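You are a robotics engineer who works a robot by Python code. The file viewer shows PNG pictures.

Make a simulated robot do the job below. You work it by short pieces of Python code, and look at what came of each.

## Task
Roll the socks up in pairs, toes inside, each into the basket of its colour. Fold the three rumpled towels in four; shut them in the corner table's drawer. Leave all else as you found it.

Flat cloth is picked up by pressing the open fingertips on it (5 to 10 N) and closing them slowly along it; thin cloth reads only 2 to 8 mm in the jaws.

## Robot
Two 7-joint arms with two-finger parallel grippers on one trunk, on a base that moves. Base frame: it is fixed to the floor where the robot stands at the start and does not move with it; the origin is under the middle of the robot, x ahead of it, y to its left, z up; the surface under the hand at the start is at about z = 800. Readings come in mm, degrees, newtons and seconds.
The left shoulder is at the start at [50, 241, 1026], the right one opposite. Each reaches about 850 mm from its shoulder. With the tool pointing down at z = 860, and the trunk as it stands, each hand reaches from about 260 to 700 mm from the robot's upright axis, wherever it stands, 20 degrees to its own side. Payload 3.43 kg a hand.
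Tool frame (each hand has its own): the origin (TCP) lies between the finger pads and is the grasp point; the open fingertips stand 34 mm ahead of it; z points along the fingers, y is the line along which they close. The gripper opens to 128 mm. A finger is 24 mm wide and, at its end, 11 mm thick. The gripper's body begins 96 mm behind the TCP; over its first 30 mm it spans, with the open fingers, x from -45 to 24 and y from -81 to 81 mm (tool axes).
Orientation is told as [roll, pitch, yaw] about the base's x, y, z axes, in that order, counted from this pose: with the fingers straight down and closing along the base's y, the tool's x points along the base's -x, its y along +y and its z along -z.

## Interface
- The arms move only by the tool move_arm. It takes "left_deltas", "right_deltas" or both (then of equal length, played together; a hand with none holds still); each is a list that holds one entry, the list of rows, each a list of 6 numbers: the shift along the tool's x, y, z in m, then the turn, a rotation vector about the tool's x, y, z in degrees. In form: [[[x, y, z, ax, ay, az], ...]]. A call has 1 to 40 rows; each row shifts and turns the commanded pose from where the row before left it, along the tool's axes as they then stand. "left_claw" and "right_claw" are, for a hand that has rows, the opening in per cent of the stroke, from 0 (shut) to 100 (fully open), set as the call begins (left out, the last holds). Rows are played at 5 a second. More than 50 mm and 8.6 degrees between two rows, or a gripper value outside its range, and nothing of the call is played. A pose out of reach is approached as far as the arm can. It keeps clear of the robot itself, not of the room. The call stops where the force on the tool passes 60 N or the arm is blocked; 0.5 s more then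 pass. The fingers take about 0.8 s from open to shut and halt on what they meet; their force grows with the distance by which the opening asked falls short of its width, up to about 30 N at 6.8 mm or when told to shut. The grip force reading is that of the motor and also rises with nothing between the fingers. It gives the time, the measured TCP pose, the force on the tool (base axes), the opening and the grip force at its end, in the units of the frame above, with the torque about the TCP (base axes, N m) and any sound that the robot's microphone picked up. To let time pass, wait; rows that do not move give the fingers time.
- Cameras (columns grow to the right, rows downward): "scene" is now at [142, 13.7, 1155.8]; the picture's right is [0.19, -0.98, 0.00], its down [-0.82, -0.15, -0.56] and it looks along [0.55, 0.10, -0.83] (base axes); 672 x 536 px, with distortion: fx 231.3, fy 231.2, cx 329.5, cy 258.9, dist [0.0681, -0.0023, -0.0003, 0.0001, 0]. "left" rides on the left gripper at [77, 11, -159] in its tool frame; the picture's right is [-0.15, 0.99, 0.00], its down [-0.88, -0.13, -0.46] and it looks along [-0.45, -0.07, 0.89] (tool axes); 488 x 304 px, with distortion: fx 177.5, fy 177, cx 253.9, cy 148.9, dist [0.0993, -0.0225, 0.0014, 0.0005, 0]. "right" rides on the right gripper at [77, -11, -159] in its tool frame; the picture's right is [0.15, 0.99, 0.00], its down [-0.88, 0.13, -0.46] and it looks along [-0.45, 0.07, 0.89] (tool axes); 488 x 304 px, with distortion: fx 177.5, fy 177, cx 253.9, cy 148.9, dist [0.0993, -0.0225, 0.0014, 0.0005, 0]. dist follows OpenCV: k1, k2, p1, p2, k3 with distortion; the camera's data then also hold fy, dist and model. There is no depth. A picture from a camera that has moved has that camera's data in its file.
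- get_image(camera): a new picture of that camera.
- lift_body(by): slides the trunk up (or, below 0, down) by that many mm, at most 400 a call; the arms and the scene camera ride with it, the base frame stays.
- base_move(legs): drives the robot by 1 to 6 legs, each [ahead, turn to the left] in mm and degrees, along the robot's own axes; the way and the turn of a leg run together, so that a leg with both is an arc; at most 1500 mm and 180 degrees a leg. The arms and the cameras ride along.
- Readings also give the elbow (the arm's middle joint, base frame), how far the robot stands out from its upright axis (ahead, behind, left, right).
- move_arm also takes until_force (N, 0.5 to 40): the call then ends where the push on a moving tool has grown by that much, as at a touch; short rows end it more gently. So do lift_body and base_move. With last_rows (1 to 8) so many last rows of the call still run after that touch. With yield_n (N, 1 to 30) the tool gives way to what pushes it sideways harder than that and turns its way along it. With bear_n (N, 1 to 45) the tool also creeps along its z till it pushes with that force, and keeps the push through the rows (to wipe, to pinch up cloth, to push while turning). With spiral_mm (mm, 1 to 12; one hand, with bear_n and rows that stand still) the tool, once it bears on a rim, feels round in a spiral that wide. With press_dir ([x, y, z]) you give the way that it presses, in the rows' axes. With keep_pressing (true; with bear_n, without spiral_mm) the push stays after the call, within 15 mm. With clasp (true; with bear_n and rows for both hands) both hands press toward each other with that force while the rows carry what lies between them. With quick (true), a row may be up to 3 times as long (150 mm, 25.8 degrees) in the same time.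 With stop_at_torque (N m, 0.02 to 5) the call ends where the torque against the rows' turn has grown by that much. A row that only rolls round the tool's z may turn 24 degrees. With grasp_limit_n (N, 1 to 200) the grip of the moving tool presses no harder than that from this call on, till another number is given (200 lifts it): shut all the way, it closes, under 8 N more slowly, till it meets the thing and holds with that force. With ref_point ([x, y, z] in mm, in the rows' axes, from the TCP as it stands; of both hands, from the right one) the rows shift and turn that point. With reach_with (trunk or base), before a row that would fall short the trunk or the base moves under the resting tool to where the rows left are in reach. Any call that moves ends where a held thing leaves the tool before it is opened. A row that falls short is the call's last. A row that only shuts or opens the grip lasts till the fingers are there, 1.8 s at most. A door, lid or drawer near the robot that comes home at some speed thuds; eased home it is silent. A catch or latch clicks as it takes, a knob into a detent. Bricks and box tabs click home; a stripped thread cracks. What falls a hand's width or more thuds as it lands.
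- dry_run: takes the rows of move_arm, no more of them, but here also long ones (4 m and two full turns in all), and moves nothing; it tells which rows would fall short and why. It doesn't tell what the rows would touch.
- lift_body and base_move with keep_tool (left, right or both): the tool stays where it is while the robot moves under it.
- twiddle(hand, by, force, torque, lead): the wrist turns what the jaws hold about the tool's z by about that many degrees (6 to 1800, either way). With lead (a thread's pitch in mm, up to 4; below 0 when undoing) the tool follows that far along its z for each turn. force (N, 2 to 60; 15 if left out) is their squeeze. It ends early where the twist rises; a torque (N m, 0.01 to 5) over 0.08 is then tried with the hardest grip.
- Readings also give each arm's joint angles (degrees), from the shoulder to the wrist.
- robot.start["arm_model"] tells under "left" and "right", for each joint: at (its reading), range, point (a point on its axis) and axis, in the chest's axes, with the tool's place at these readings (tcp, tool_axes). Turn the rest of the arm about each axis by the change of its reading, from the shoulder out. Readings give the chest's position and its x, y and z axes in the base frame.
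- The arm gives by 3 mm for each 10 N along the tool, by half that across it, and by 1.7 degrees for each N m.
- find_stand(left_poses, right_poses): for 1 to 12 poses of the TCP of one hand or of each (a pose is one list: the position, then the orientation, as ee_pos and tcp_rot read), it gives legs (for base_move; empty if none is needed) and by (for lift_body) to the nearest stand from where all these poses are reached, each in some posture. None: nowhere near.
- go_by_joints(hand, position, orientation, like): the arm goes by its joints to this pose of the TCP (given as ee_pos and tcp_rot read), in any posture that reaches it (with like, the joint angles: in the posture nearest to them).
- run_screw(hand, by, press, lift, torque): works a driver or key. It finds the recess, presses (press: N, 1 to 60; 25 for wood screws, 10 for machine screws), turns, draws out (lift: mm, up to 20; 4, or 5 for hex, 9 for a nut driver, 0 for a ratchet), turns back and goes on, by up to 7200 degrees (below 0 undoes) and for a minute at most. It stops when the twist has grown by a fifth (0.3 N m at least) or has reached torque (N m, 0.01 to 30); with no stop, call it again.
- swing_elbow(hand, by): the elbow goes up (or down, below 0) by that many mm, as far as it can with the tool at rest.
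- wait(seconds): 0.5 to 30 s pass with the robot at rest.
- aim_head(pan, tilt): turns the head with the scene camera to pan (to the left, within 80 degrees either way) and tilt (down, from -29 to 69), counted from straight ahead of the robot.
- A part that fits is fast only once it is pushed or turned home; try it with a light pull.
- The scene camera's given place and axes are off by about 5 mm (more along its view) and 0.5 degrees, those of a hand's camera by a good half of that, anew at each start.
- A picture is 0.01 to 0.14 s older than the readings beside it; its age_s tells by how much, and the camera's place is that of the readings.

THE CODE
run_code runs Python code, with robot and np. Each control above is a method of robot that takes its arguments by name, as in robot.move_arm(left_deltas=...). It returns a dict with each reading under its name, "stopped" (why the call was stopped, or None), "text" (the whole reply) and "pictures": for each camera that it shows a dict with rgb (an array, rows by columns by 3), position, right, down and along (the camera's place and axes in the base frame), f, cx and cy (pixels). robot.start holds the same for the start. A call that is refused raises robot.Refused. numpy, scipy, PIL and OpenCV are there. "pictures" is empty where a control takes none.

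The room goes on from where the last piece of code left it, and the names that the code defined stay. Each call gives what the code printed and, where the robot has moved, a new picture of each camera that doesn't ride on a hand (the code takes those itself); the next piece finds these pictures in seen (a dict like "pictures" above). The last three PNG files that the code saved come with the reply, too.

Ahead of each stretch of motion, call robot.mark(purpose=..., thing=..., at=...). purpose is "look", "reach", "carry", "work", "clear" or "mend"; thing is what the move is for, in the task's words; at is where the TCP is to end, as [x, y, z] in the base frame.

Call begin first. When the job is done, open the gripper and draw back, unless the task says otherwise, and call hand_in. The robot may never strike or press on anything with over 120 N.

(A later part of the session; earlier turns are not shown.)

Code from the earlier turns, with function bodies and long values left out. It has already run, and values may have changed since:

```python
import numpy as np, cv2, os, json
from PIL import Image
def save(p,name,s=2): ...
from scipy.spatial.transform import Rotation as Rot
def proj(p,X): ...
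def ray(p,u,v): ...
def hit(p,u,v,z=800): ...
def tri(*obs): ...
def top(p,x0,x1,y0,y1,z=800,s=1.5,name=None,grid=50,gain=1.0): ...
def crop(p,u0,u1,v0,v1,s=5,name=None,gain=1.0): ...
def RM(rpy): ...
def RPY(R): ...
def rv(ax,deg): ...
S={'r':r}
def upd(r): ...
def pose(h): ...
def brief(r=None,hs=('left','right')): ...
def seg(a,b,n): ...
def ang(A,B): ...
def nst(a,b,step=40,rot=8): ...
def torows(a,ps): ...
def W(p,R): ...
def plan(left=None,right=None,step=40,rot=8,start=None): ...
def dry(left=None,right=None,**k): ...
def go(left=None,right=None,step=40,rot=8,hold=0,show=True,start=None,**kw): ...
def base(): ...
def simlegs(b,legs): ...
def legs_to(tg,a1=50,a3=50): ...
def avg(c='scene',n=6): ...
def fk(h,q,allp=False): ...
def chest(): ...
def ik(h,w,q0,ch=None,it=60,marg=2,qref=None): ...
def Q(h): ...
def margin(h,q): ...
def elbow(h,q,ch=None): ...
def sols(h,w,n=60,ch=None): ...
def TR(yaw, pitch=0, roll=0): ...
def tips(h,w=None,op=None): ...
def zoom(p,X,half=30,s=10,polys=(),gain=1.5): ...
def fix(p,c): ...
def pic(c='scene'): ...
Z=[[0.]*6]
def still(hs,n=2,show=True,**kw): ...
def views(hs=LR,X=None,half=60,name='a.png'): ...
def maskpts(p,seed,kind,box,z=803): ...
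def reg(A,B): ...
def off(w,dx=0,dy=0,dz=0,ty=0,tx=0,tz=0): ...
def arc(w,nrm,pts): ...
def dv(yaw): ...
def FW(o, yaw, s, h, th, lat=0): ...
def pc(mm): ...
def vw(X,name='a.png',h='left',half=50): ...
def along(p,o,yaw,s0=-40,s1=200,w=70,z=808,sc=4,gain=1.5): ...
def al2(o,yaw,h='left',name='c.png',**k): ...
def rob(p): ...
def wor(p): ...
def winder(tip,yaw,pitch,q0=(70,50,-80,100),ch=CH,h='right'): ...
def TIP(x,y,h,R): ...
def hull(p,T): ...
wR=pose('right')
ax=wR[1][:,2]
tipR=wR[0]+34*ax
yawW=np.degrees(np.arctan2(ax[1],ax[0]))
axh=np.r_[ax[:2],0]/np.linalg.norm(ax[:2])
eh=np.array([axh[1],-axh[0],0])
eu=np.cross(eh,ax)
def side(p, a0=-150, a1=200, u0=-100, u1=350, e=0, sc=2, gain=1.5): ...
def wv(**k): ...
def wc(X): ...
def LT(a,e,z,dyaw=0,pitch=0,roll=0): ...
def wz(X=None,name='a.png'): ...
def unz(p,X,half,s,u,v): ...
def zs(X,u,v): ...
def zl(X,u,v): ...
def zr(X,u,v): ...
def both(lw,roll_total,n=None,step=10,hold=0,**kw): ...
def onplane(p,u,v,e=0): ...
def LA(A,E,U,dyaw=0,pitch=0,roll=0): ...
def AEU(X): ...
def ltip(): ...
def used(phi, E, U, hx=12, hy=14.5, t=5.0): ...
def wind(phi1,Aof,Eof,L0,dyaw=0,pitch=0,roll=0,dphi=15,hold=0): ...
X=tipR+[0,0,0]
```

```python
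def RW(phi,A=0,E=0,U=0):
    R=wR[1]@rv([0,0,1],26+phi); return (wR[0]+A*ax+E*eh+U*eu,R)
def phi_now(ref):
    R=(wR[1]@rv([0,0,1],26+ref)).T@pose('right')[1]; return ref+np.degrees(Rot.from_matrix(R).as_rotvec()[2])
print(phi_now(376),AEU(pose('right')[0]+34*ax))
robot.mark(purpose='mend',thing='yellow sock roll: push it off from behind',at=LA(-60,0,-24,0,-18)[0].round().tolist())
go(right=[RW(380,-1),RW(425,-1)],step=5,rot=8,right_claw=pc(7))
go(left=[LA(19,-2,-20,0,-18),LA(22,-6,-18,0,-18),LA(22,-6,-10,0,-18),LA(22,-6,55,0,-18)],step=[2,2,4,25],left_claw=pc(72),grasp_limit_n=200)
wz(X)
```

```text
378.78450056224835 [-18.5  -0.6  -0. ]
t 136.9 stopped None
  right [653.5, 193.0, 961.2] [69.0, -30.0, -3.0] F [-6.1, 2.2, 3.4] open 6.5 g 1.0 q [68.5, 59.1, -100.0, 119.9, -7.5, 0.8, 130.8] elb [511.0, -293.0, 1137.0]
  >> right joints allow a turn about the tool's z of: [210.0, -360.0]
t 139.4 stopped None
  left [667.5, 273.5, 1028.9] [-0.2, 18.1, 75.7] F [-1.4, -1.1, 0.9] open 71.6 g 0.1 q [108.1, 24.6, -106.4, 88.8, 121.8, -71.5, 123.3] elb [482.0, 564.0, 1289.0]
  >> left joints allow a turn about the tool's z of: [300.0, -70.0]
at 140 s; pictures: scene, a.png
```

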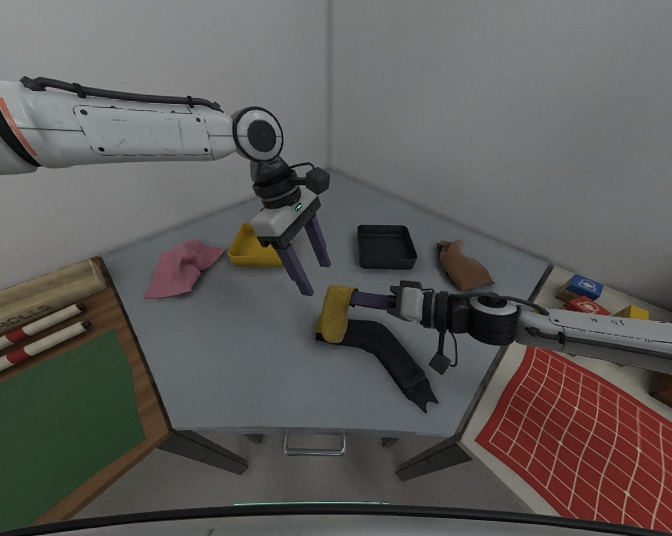

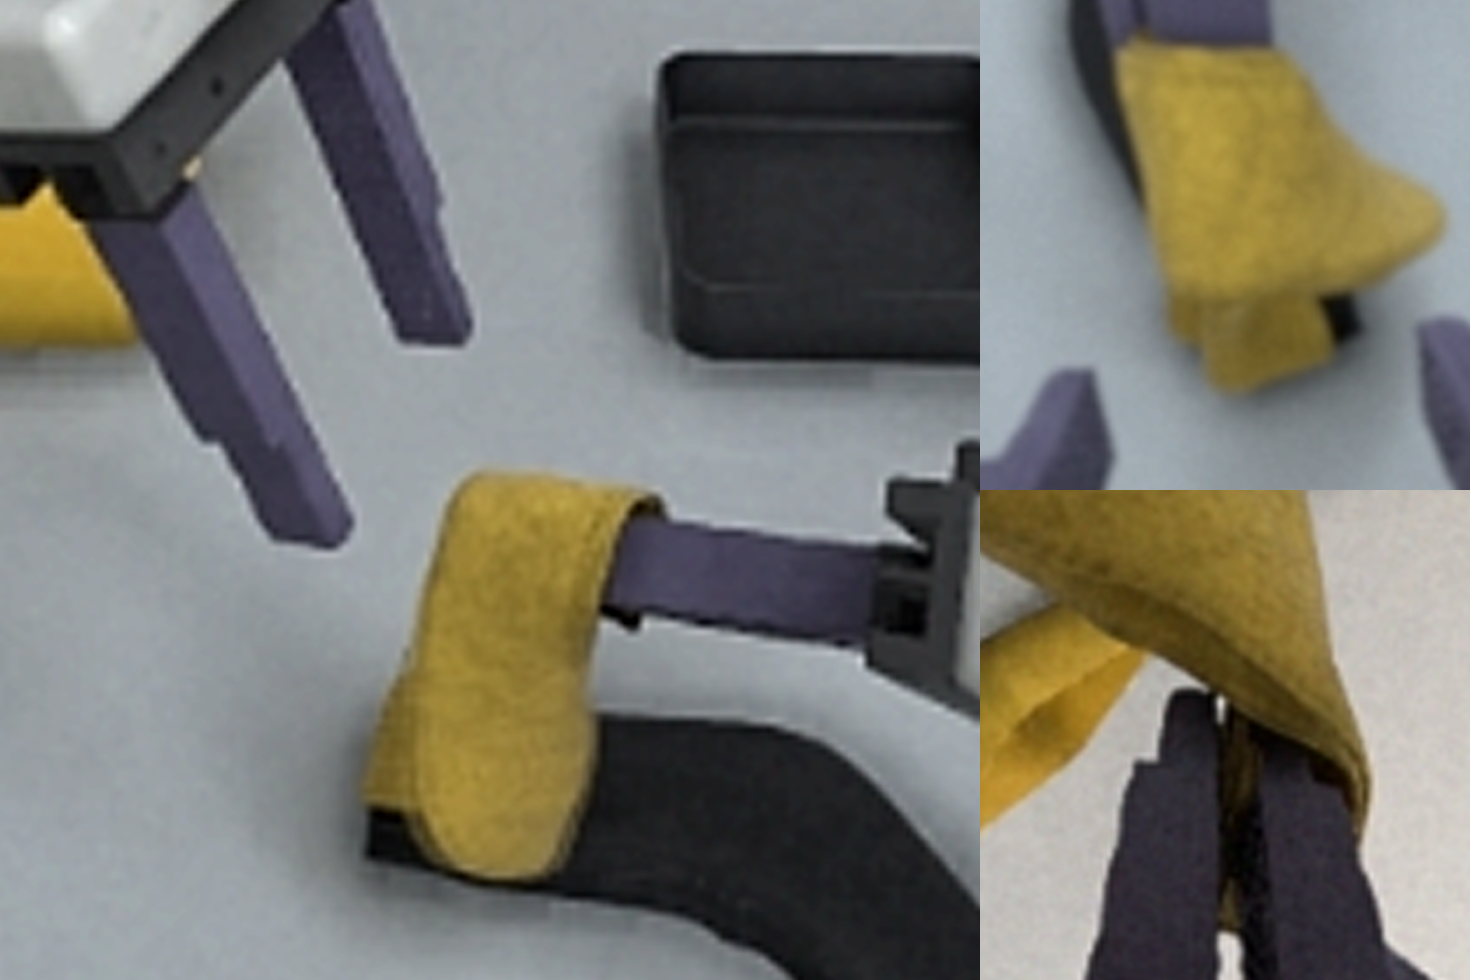

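```python
robot.mark(purpose='mend',thing='yellow socks: keep hold of the toes',at=pose('right')[0].round().tolist())
still(['right'],3,right_claw=0)
for cc in('scene','left','right'): S[cc]=avg(cc,3)
S['p']=S['scene']
Image.fromarray(np.hstack([crop(S['p'],290,390,260,360,8,gain=2),cv2.resize(crop(S['right'],44,348,0,304,3,gain=1.5),(800,800))])).save('a.png')
```

```text
t 141.2 stopped None
  right [653.9, 193.8, 960.7] [68.8, -30.1, -2.9] F [-4.0, 2.6, 3.2] open 4.0 g 30.5 q [68.6, 59.0, -100.1, 119.8, -7.6, 0.5, 130.8] elb [512.0, -292.0, 1137.0]
  >> right joints allow a turn about the tool's z of: [210.0, -360.0]
at 141 s; pictures: scene, a.png
```

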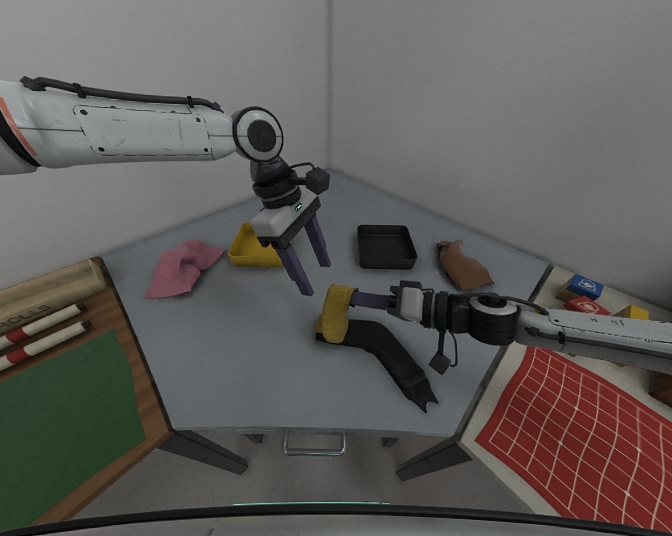

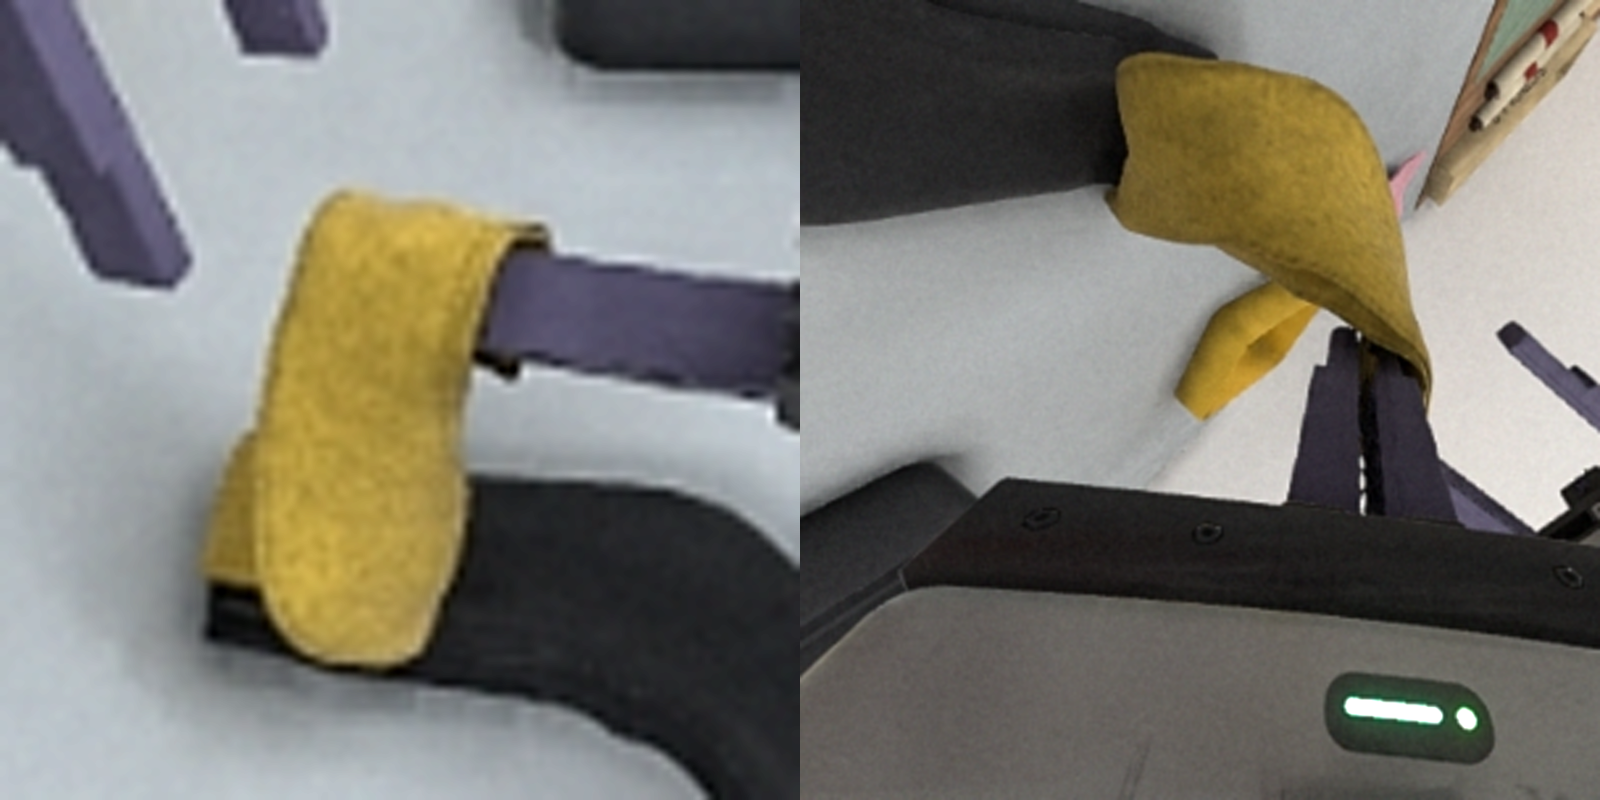

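```python
def RWw(phi,dx,dy,dz): w=RW(phi); return (w[0]+[dx,dy,dz],w[1])
lw=[W([640,380,1060],TR(76,8)),W([590,480,1050],TR(76,0))]
rw=[RWw(400,0,10,75),RWw(360,-25,150,90)]
dry(left=lw,right=rw)
robot.mark(purpose='mend',thing='yellow socks: lay the cuffs out to grip them again',at=rw[-1][0].round().tolist())
go(left=lw,right=rw,left_claw=pc(50),step=25)
upd(robot.wait(seconds=0.6))
for cc in('scene','left','right'): S[cc]=avg(cc,3)
S['p']=S['scene']
Image.fromarray(np.hstack([zoom(S['p'],pose('right')[0]+[0,30,-100],66,6,gain=1.8),cv2.resize(crop(S['right'],44,348,0,304,3,gain=1.5),(792,792))])).save('a.png')
```

```text
every row is in reach
t 144.0 stopped None
  left [589.7, 480.1, 1050.0] [0.1, 0.0, 76.2] F [-0.7, -1.1, 1.2] open 50.5 g 0.0 q [124.8, 52.6, -118.0, 111.1, 109.3, -83.7, 118.8] elb [357.0, 669.0, 1312.0]
  right [629.3, 343.6, 1050.5] [-20.3, -70.6, 97.3] F [-3.6, 2.7, 2.3] open 4.0 g 30.1 q [104.8, 25.2, -121.9, 120.1, -19.7, -25.1, 112.1] elb [605.0, -136.0, 1268.0]
  >> left joints allow a turn about the tool's z of: [290.0, -60.0] | right joints allow a turn about the tool's z of: [200.0, -330.0]
at 145 s; pictures: scene, a.png
```

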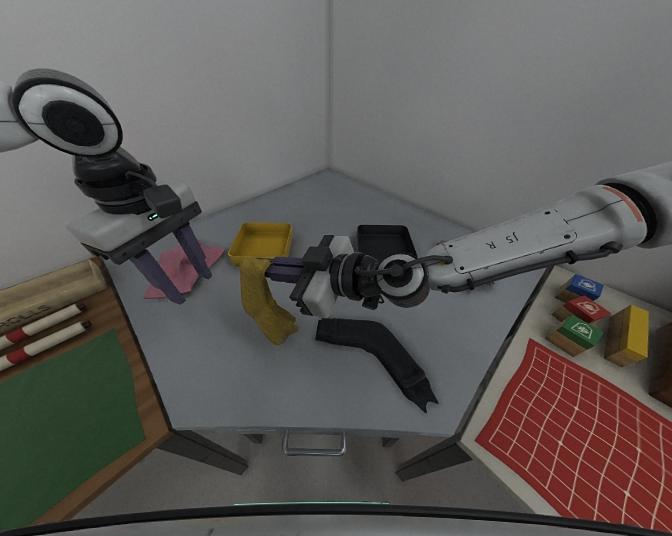

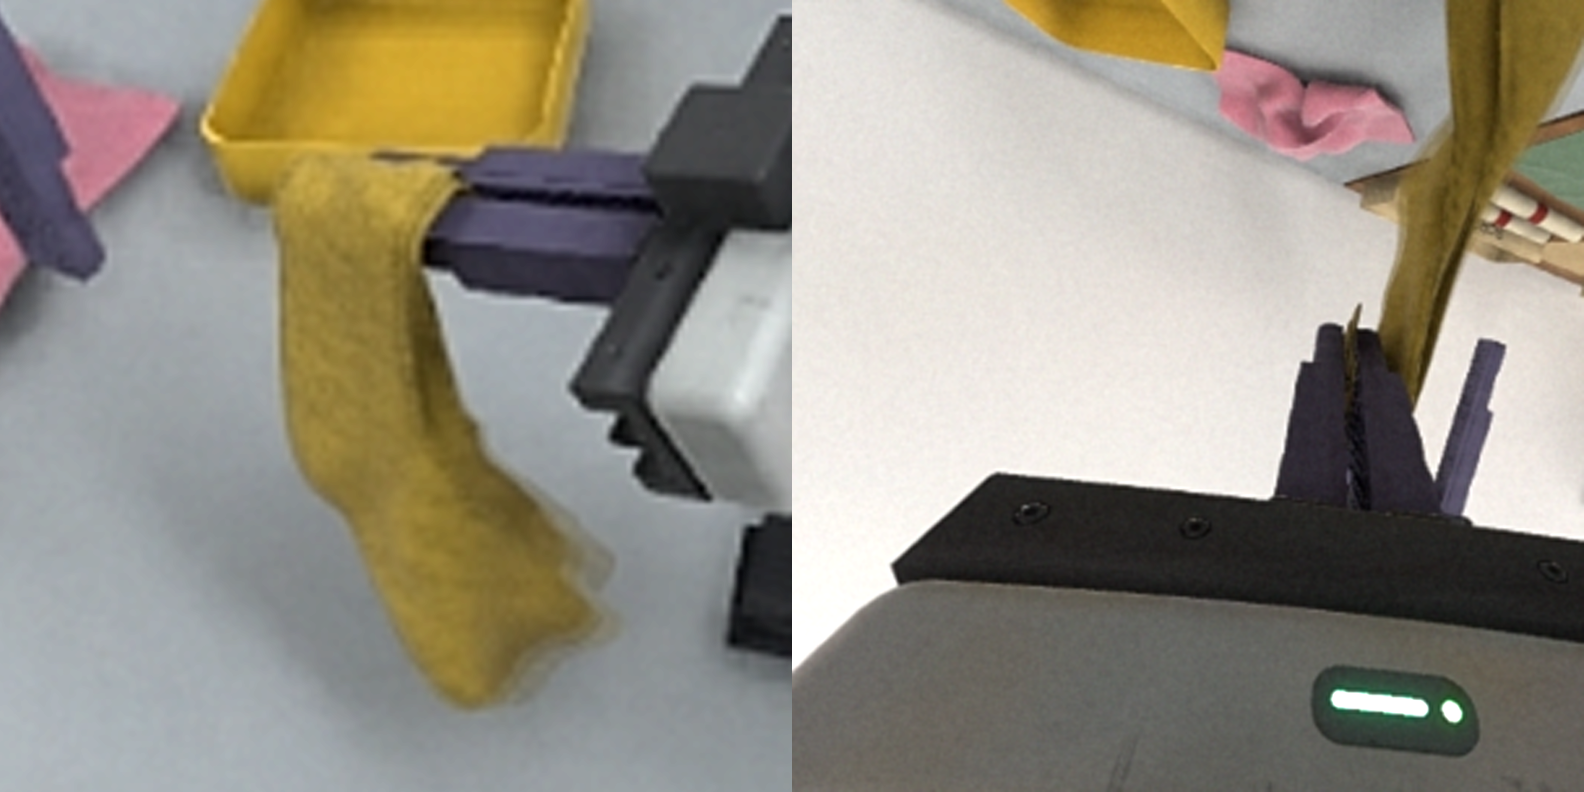

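```python
def RT(phi,x,y,z):
    R=RW(phi)[1]; return (np.array([x,y,z],float)-34*R[:,2],R)
def rollpath(pts):
    out=[]; 
    for (a,b) in zip(pts[:-1],pts[1:]):
        a=np.array(a,float);b=np.array(b,float); n=int(np.ceil(max(abs(b[0]-a[0])/8,np.linalg.norm(b[1:]-a[1:])/22)))
        out+=[RT(*(a+(b-a)*t)) for t in np.arange(1,n+1)/n]
    return out
t0=pose('right')[0]+34*ax
rw=rollpath([(360,*t0),(340,600,378,1050),(310,610,385,1020),(260,670,410,950),(195,765,440,872)])
dry(right=rw,rot=8.5)
go(right=rw,rot=8.5,left=[W([540,540,1020],TR(60))],step=40)
S['p']=avg('scene',3); top(S['p'],480,860,200,560,z=806,s=2.5,gain=1.5,grid=25,name='a.png');
```

```text
every row is in reach
t 153.4 stopped None
  left [540.2, 540.0, 1019.9] [-0.3, 0.0, 60.1] F [-1.3, -0.6, 0.0] open 50.5 g 0.0 q [125.7, 68.9, -121.0, 119.4, 101.8, -86.3, 97.1] elb [288.0, 705.0, 1270.0]
  right [756.8, 408.5, 883.2] [-22.5, 70.0, -128.3] F [-3.4, 3.1, 3.8] open 4.0 g 30.2 q [80.3, 5.3, -126.2, 67.0, -92.7, -19.5, 14.9] elb [610.0, -30.0, 1140.0]
  >> left joints allow a turn about the tool's z of: [270.0, -70.0] | right joints allow a turn about the tool's z of: [150.0, -230.0]
at 154 s; pictures: scene, a.png
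```

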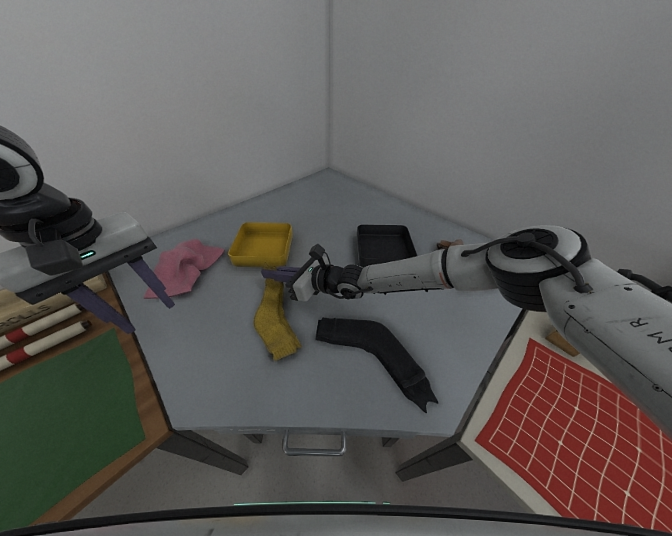

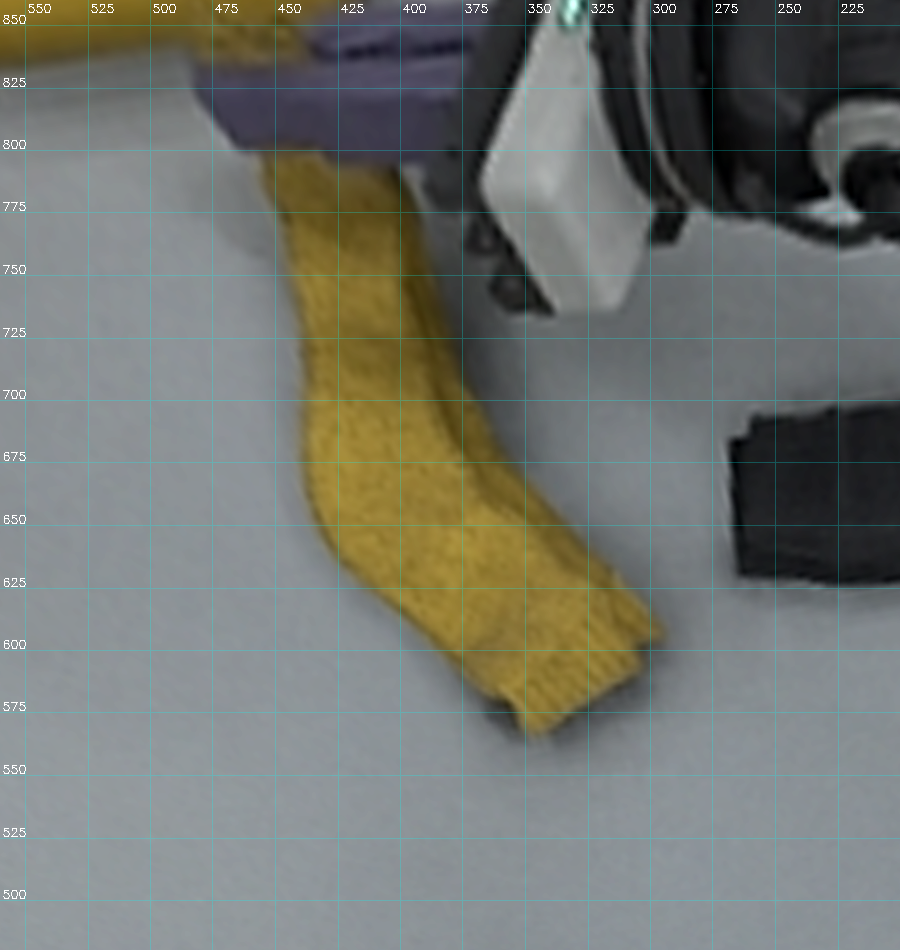

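```python
c,C=chest(); CH=(c,C)
zW=winder(np.array((445,-25,955)),67,10,ch=CH); qW=np.r_[zW,-158,0,-166]
a,b=fk('right',qW); wW=(c+C@a,C@b); print(qW.round(1),wW[0],wW[1].round(2))
r0=pose('right')
robot.mark(purpose='clear',thing='yellow socks (toes)',at=(r0[0]+[0,-80,90]).round().tolist())
go(right=[off(r0,dx=10,dz=-4),off(r0,dx=18,dz=-4),off(r0,dx=22,dz=4),off(r0,dx=10,dy=-30,dz=45),off(r0,dx=-30,dy=-120,dz=100)],right_claw=pc(40),step=[10,10,10,25,40])
q0=Q('right')
for t in np.linspace(0,1,6):
    q=q0+(qW-q0)*t; a,b=fk('right',q); a=c+C@a;b=C@b; print(a.round(),hull(a,b)[:,2].min().round())
robot.mark(purpose='reach',thing='toes of the yellow socks (winding posture)',at=wW[0].round().tolist())
r=upd(robot.go_by_joints(hand='right',position=wW[0].tolist(),orientation=RPY(wW[1]).tolist(),like=qW.tolist())); brief()
S['p']=avg('scene',3); top(S['p'],480,860,200,560,z=806,s=2.5,gain=1.5,grid=25,name='a.png');
```

```text
[  46.    59.7  -79.9  121.9 -158.     0.  -166. ] [641.18818788 195.05406133 963.04853978] [[ 0.28 -0.92  0.28]
 [-0.29  0.2   0.94]
 [-0.92 -0.34 -0.21]]
t 156.2 stopped None
  right [728.5, 287.7, 982.9] [-22.6, 69.9, -128.1] F [-3.7, 2.7, 2.6] open 40.0 g 0.1 q [92.2, 34.0, -120.7, 101.3, -85.3, -10.9, -0.3] elb [598.0, -180.0, 1206.0]
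  >> right joints allow a turn about the tool's z of: [360.0, -180.0]
[729. 288. 982.] 956.0
[693. 283. 975.] 924.0
[669. 270. 972.] 905.0
[654. 250. 970.] 907.0
[646. 224. 967.] 907.0
[641. 195. 963.] 903.0
t 159.9 stopped None
  left [540.2, 539.9, 1020.1] [-0.3, 0.0, 60.1] F [-1.3, 0.8, 1.3] open 50.5 g 0.1 q [125.7, 69.0, -121.0, 119.4, 101.9, -86.3, 97.1] elb [288.0, 705.0, 1270.0]
  right [640.8, 194.9, 963.2] [-58.2, -66.3, 134.0] F [-3.8, 2.9, 2.8] open 40.0 g 0.0 q [46.4, 59.8, -80.3, 122.0, -165.1, 0.1, -159.0] elb [477.0, -301.0, 1087.0]
at 160 s; pictures: scene, a.png
```

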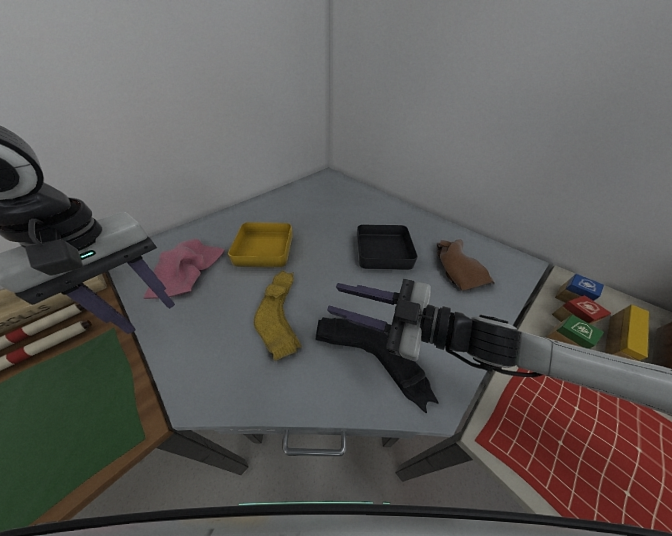

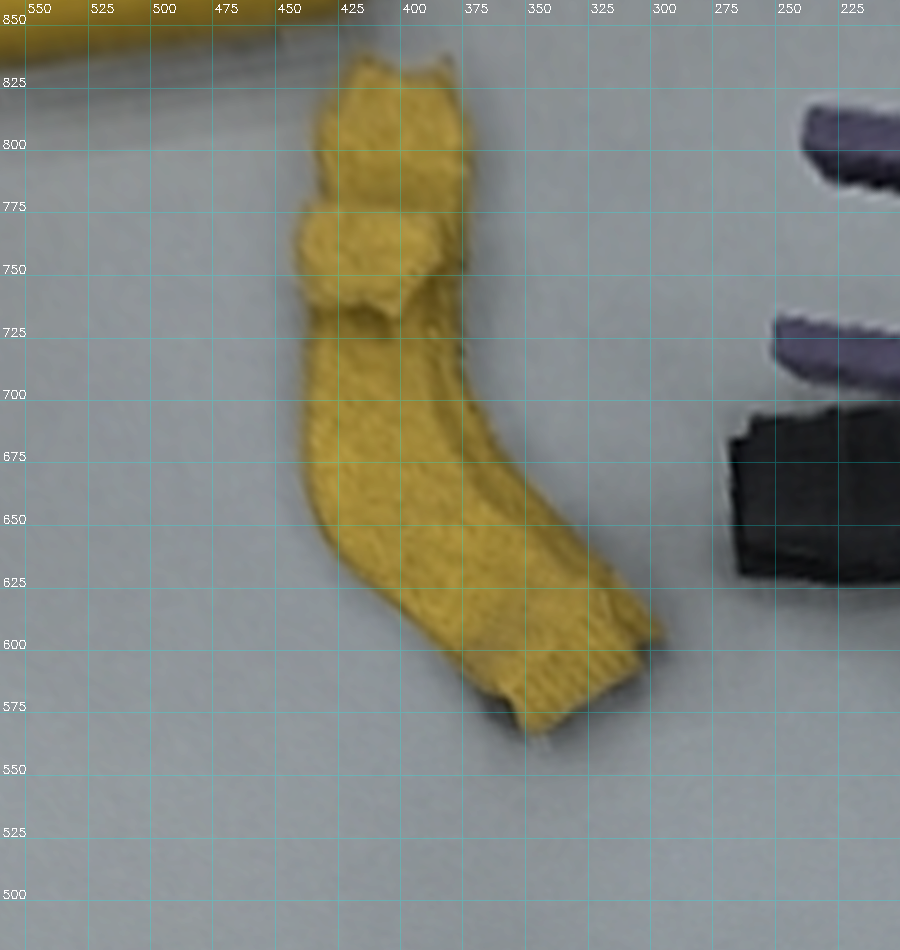

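```python
robot.mark(purpose='reach',thing='cuffs of the yellow socks',at=[600,342,838])
go(left=[W([580,400,930],TR(-25)),TIP(600,343,32,TR(-55,0,4))],left_claw=pc(50),step=40,rot=8.5)
S['left']=avg('left',3)
Image.fromarray(along(S['left'],(583,328),-55,s0=-40,s1=120,w=60,z=805,sc=7)).save('a.png')
```

```text
t 163.3 stopped None
  left [597.0, 341.5, 865.9] [3.7, 0.2, -55.5] F [-1.2, -1.2, 0.4] open 50.5 g 0.0 q [98.9, 27.4, -120.0, 110.8, 84.6, -64.4, 18.2] elb [484.0, 580.0, 1238.0]
  >> left joints allow a turn about the tool's z of: [190.0, -150.0]
at 163 s; pictures: scene, a.png
```

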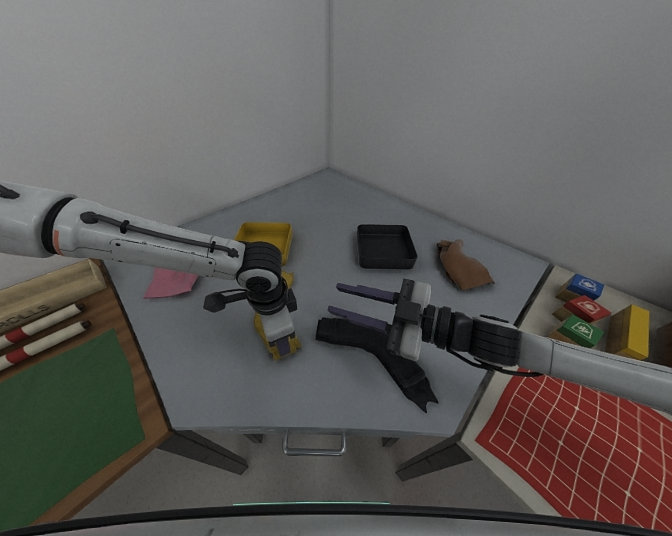

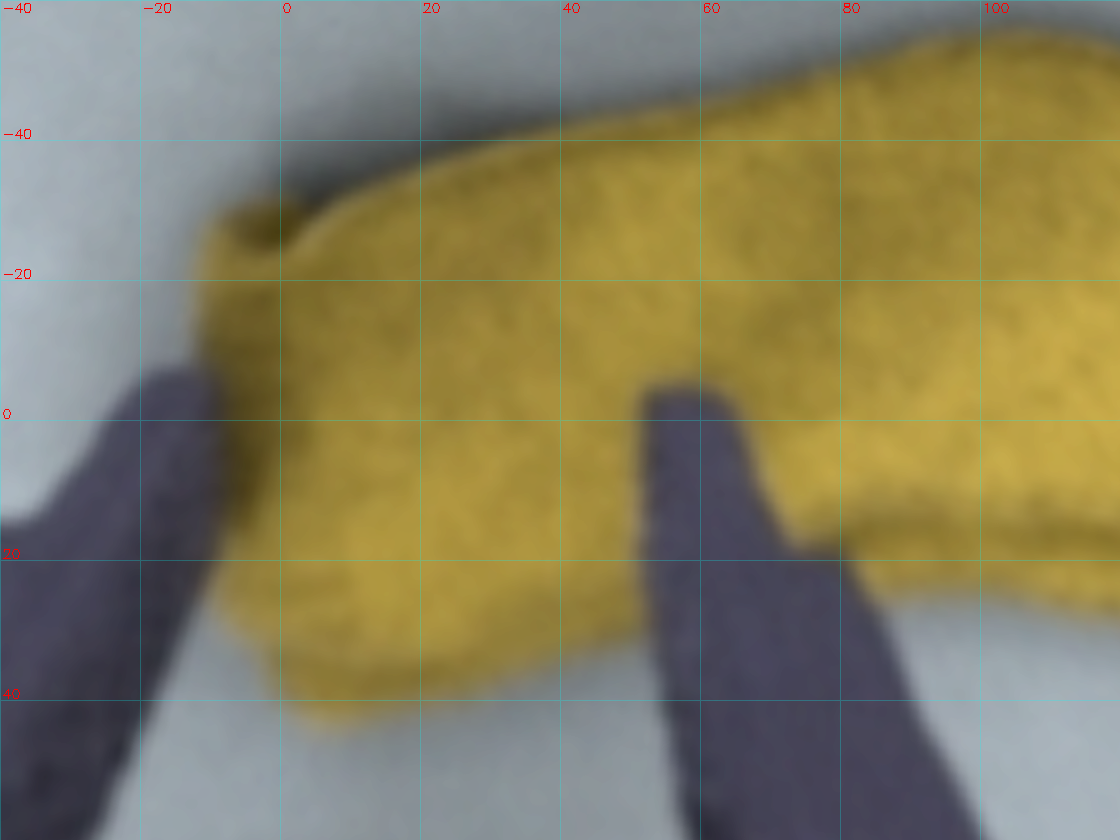

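```python
oc=(583,328)
go(left=[FW(oc,-48,12,20,-4,0),FW(oc,-48,12,6,-4,0)],left_claw=pc(56),step=14,show=False)
still(['left'],5,bear_n=8,grasp_limit_n=20)
q=pic('left')
r=upd(robot.move_arm(left_deltas=[[[0,0,0,0,0,0]]*2+[[0,0,0,-.6,0,0]]*4+Z],bear_n=8,left_claw=0)); brief(r,['left'])
q2=pic('left')
Image.fromarray(np.hstack([crop(x,194,314,80,160,7,gain=1.4) for x in(q,q2)])).save('a.png')
```

```text
t 165.4 stopped None
  left [590.4, 334.4, 836.9] [4.0, 0.0, -47.7] F [-3.0, -0.5, 8.4] open 56.4 g 0.1 q [95.0, 25.4, -121.1, 109.7, 80.2, -63.2, 29.1] elb [491.0, 571.0, 1218.0]
  >> left joints allow a turn about the tool's z of: [200.0, -150.0]
t 169.0 stopped None
  left [591.3, 333.9, 837.8] [6.4, 0.0, -47.9] F [-0.2, -0.9, 7.9] open 7.4 g 19.1 q [95.2, 24.3, -121.4, 110.7, 77.5, -64.2, 32.0] elb [494.0, 567.0, 1220.0]
  >> left joints allow a turn about the tool's z of: [200.0, -170.0]
at 169 s; pictures: scene, a.png
```

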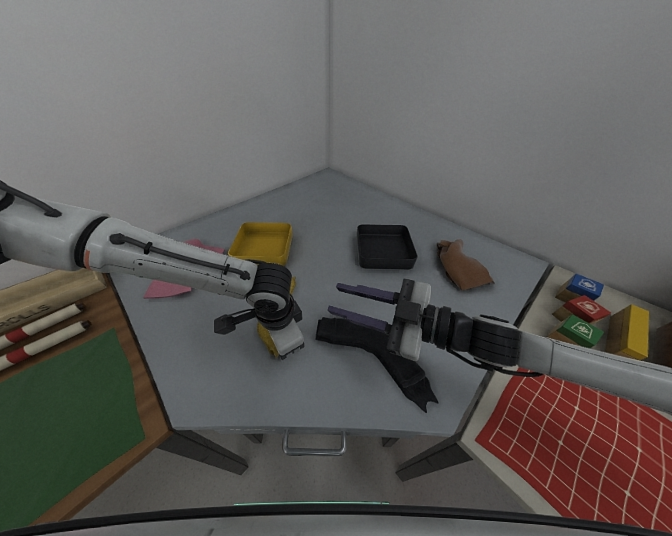

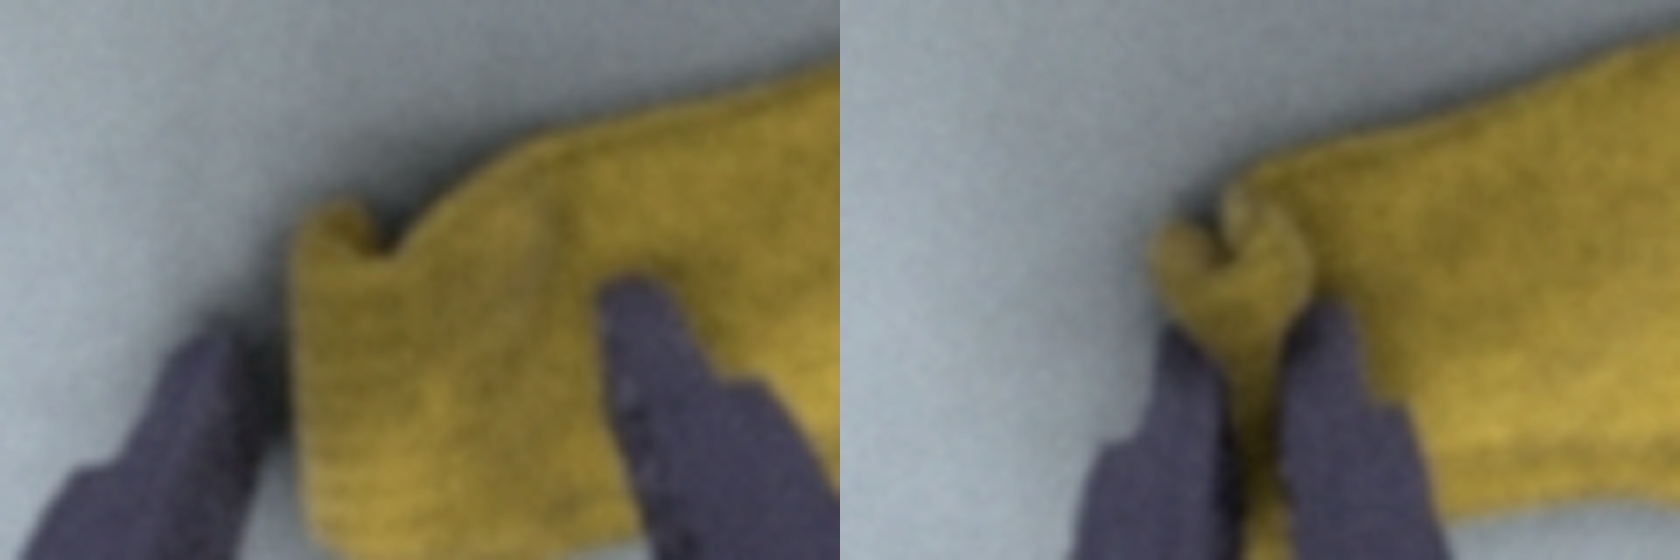

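```python
def setwinder():
    global wR,ax,tipR,yawW,axh,eh,eu,PH0,pitW
    wR=pose('right'); ax=wR[1][:,2]; tipR=wR[0]+34*ax; yawW=np.degrees(np.arctan2(ax[1],ax[0]))
    axh=np.r_[ax[:2],0]/np.linalg.norm(ax[:2]); eh=np.array([axh[1],-axh[0],0]); eu=np.cross(eh,ax)
    x=wR[1][:,0]; PH0=np.degrees(np.arctan2(x@eh,-x@eu)); pitW=np.degrees(np.arcsin(-ax[2])); print(tipR,yawW,pitW,PH0)
setwinder()
def RW(phi,A=0,E=0,U=0): return (wR[0]+A*ax+E*eh+U*eu,wR[1]@rv([0,0,1],PH0+phi))
def LT(a,e,z,dyaw=0,pitch=0,roll=0):
    X=tipR+a*axh+e*eh+[0,0,z]; R=TR(yawW-180+dyaw,pitch,roll); return (X-34*R[:,2],R)
def LA(A,E,U,dyaw=0,pitch=0,roll=0):
    X=tipR+A*ax+E*eh+U*eu; R=TR(yawW-180+dyaw,pitch,roll); return (X-34*R[:,2],R)
lw=[TIP(625,365,70,TR(-52,0,3)),TIP(670,385,200,TR(-62)),TIP(680,370,330,TR(-70)),LT(115,-10,250,30)]
dry(left=lw)
robot.mark(purpose='carry',thing='yellow socks, toes to the right hand',at=lw[-1][0].round().tolist())
go(left=lw,right=[RW(-PH0),RW(-PH0*.6),RW(-PH0*.3),RW(0)],right_claw=pc(60),step=[25,35,35,18])
upd(robot.wait(seconds=1))
X=tipR+45*axh+[0,0,20]; wz(X)
```

```text
[649.92937994 226.57098681 956.33571401] 73.51857256723554 12.16421496973052 20.26129182600446
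every row is in reach
t 172.9 stopped None
  left [670.7, 340.3, 1238.6] [0.2, 0.1, -76.3] F [0.4, -0.3, 1.5] open 7.4 g 19.2 q [125.5, 18.5, -95.2, 69.9, 119.9, -107.0, -31.6] elb [456.0, 527.0, 1377.0]
  right [641.1, 195.3, 963.3] [-0.3, -77.9, 74.0] F [-4.7, 2.7, 3.0] open 59.8 g 0.0 q [46.7, 59.7, -80.6, 121.7, -154.8, -0.3, -148.8] elb [478.0, -300.0, 1087.0]
  >> left joints allow a turn about the tool's z of: [140.0, -220.0] | right joints allow a turn about the tool's z of: [360.0, -30.0]
at 174 s; pictures: scene, a.png
```

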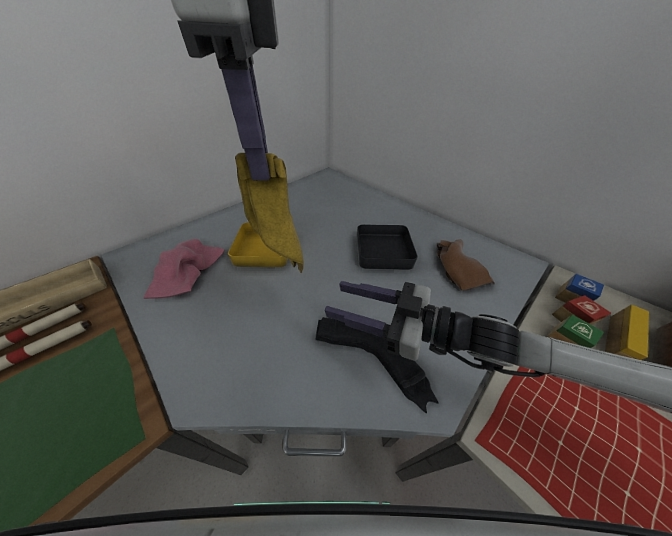

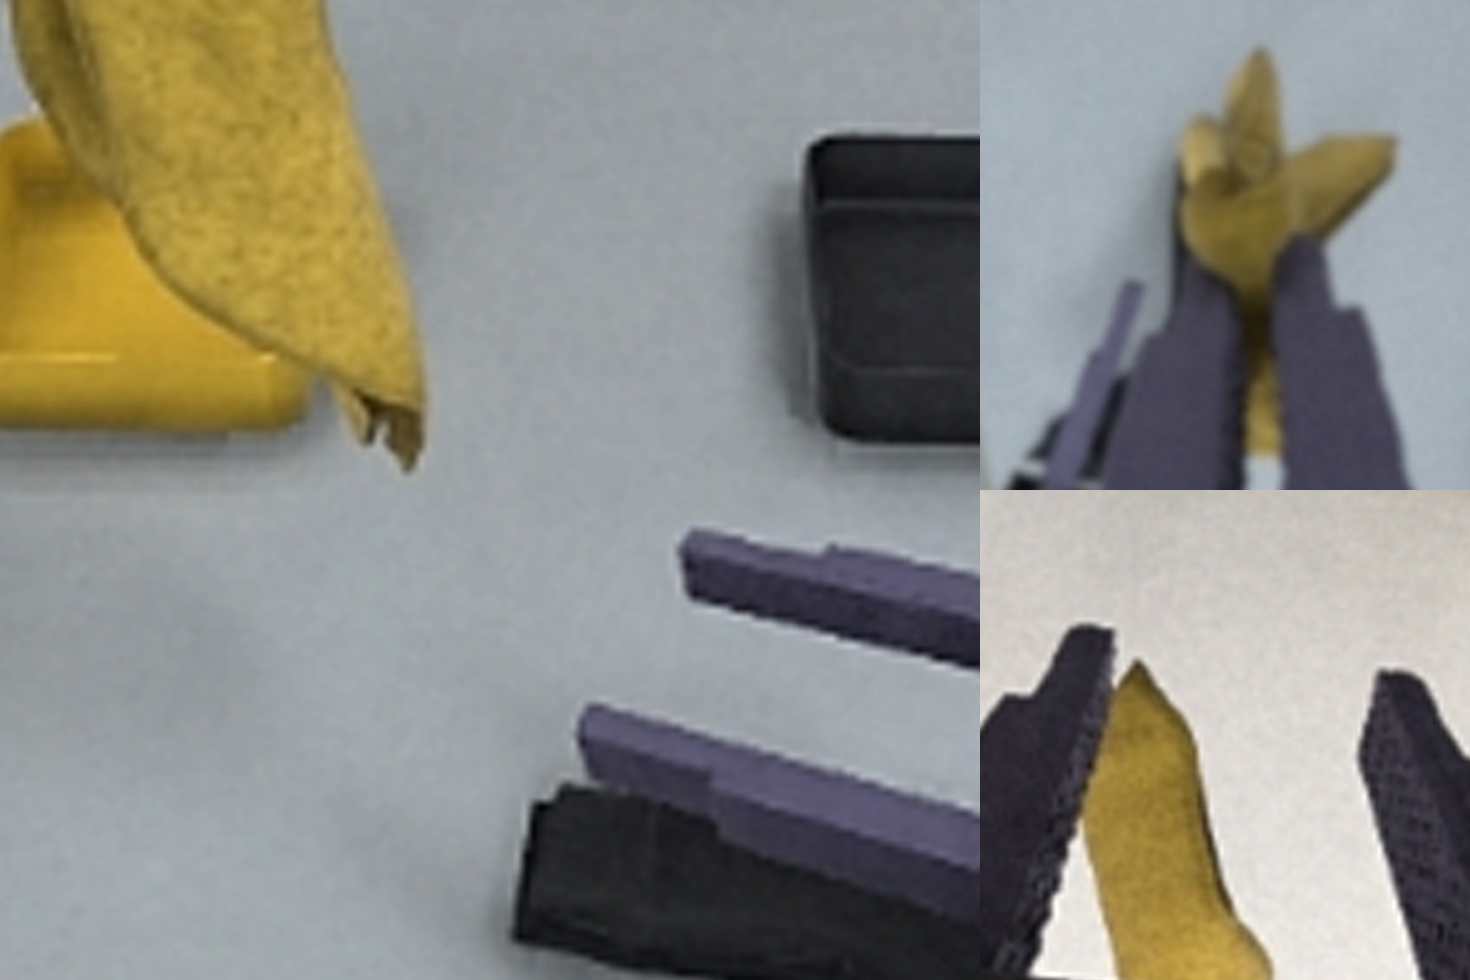

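```python
a=crop(S['p'],220,330,140,285,8,gain=1.7); b=crop(S['left'],210,306,55,152,6,gain=1.4); c_=crop(S['right'],190,286,105,202,6,gain=1.6)
b=np.vstack([b,c_]); n=min(len(a),len(b)); Image.fromarray(np.hstack([a[:n],b[:n]])).save('a.png')
save(crop(S['right'],0,488,0,304,2.5,gain=1.4),'b.png',1)
for nm,ob in [('s1',[zs(X,410,470),zr(X,1137,660)]),('s2',[zs(X,368,445),zr(X,1137,660)]),('s3',[zs(X,410,470),zl(X,1394,140)]),('s4',[zs(X,368,445),zl(X,1394,140)]),('s5',[zr(X,1137,660),zl(X,1394,140)]),('s6',[zs(X,368,445),zl(X,1260,48)])]:
    Y,e=tri(*ob); print(nm,wc(Y),e)
```

```text
s1 [93. 30.  8.] [1.5, 1.5]
s2 [109.  31.  11.] [1.2, 1.2]
s3 [115.  64. -36.] [3.2, 3.2]
s4 [121.  56. -15.] [7.2, 7.2]
s5 [123.  44.  16.] [11.0, 11.0]
s6 [118.  -1.  23.] [26.4, 26.4]
at 174 s; pictures: a.png, b.png
```

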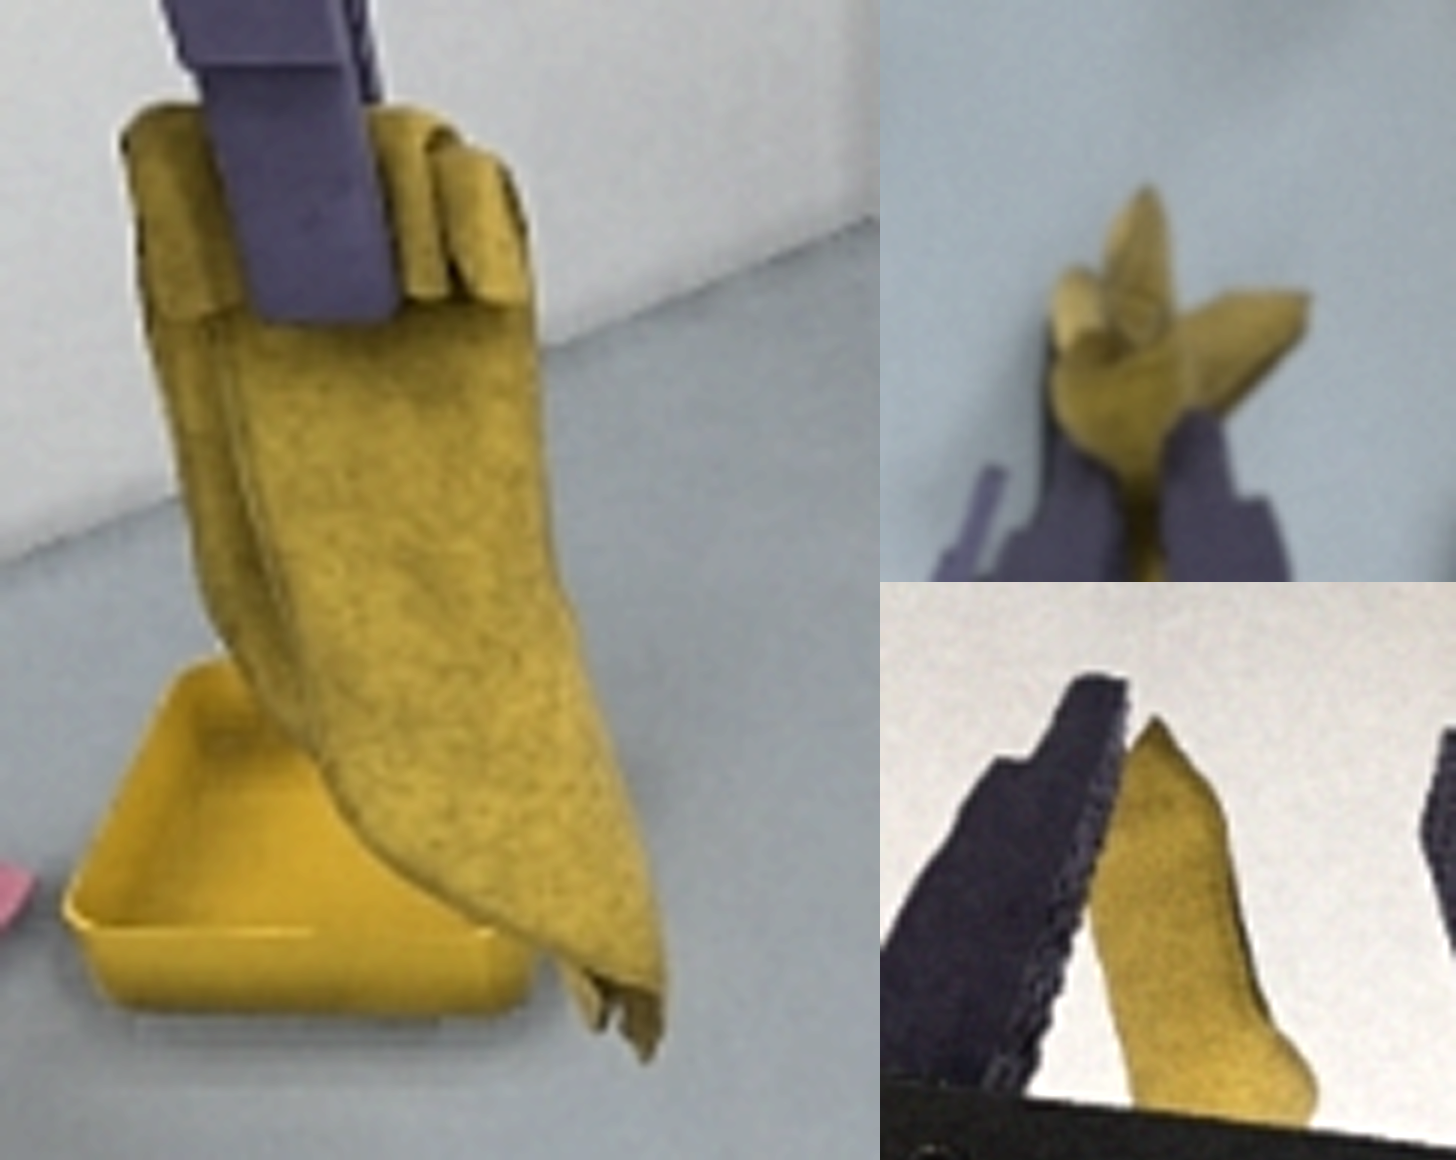

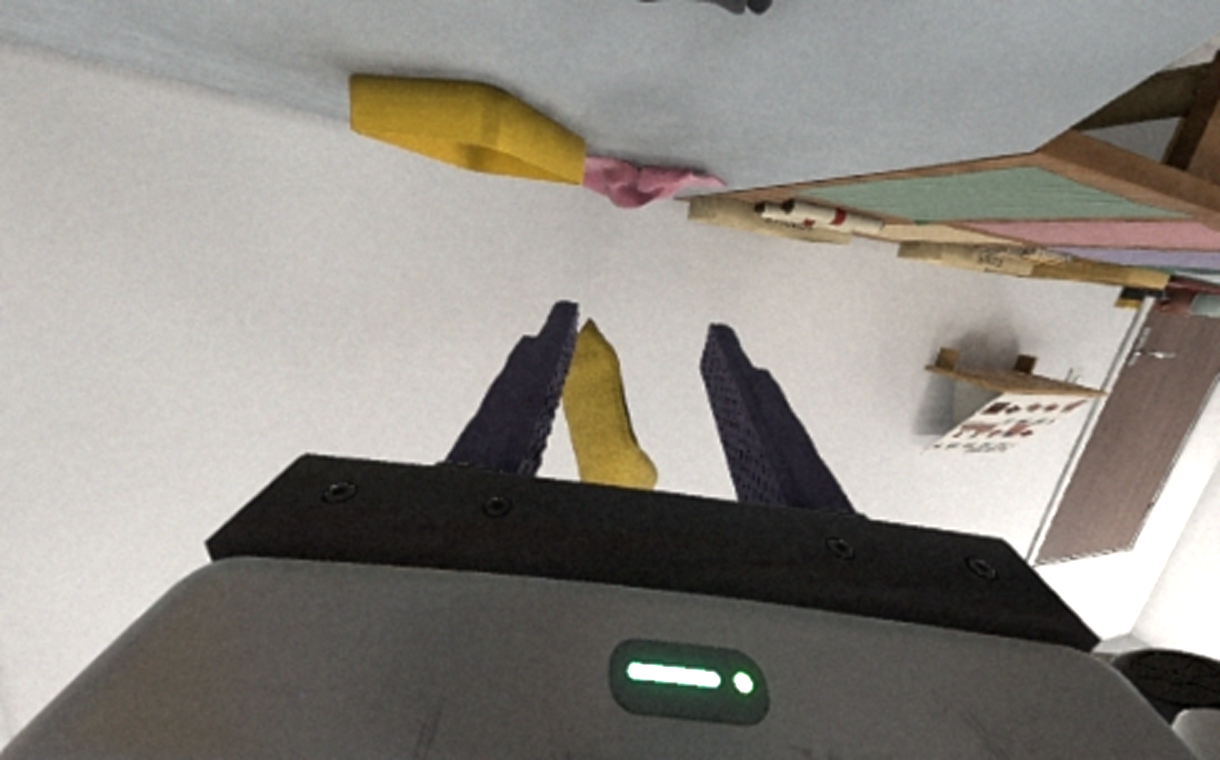

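```python
go(left=[LT(85,-12,236,-18)],step=8,rot=5)
upd(robot.wait(seconds=1))
X=tipR+20*axh+[0,0,10]; wz(X)
```

```text
t 176.8 stopped None
  left [662.8, 311.3, 1226.5] [0.1, 0.1, -124.6] F [-0.9, -0.8, -0.3] open 7.1 g 18.4 q [123.4, 16.8, -92.2, 72.9, 119.0, -105.9, -74.6] elb [465.0, 519.0, 1370.0]
  >> left joints allow a turn about the tool's z of: [100.0, -270.0]
at 178 s; pictures: scene, a.png
```

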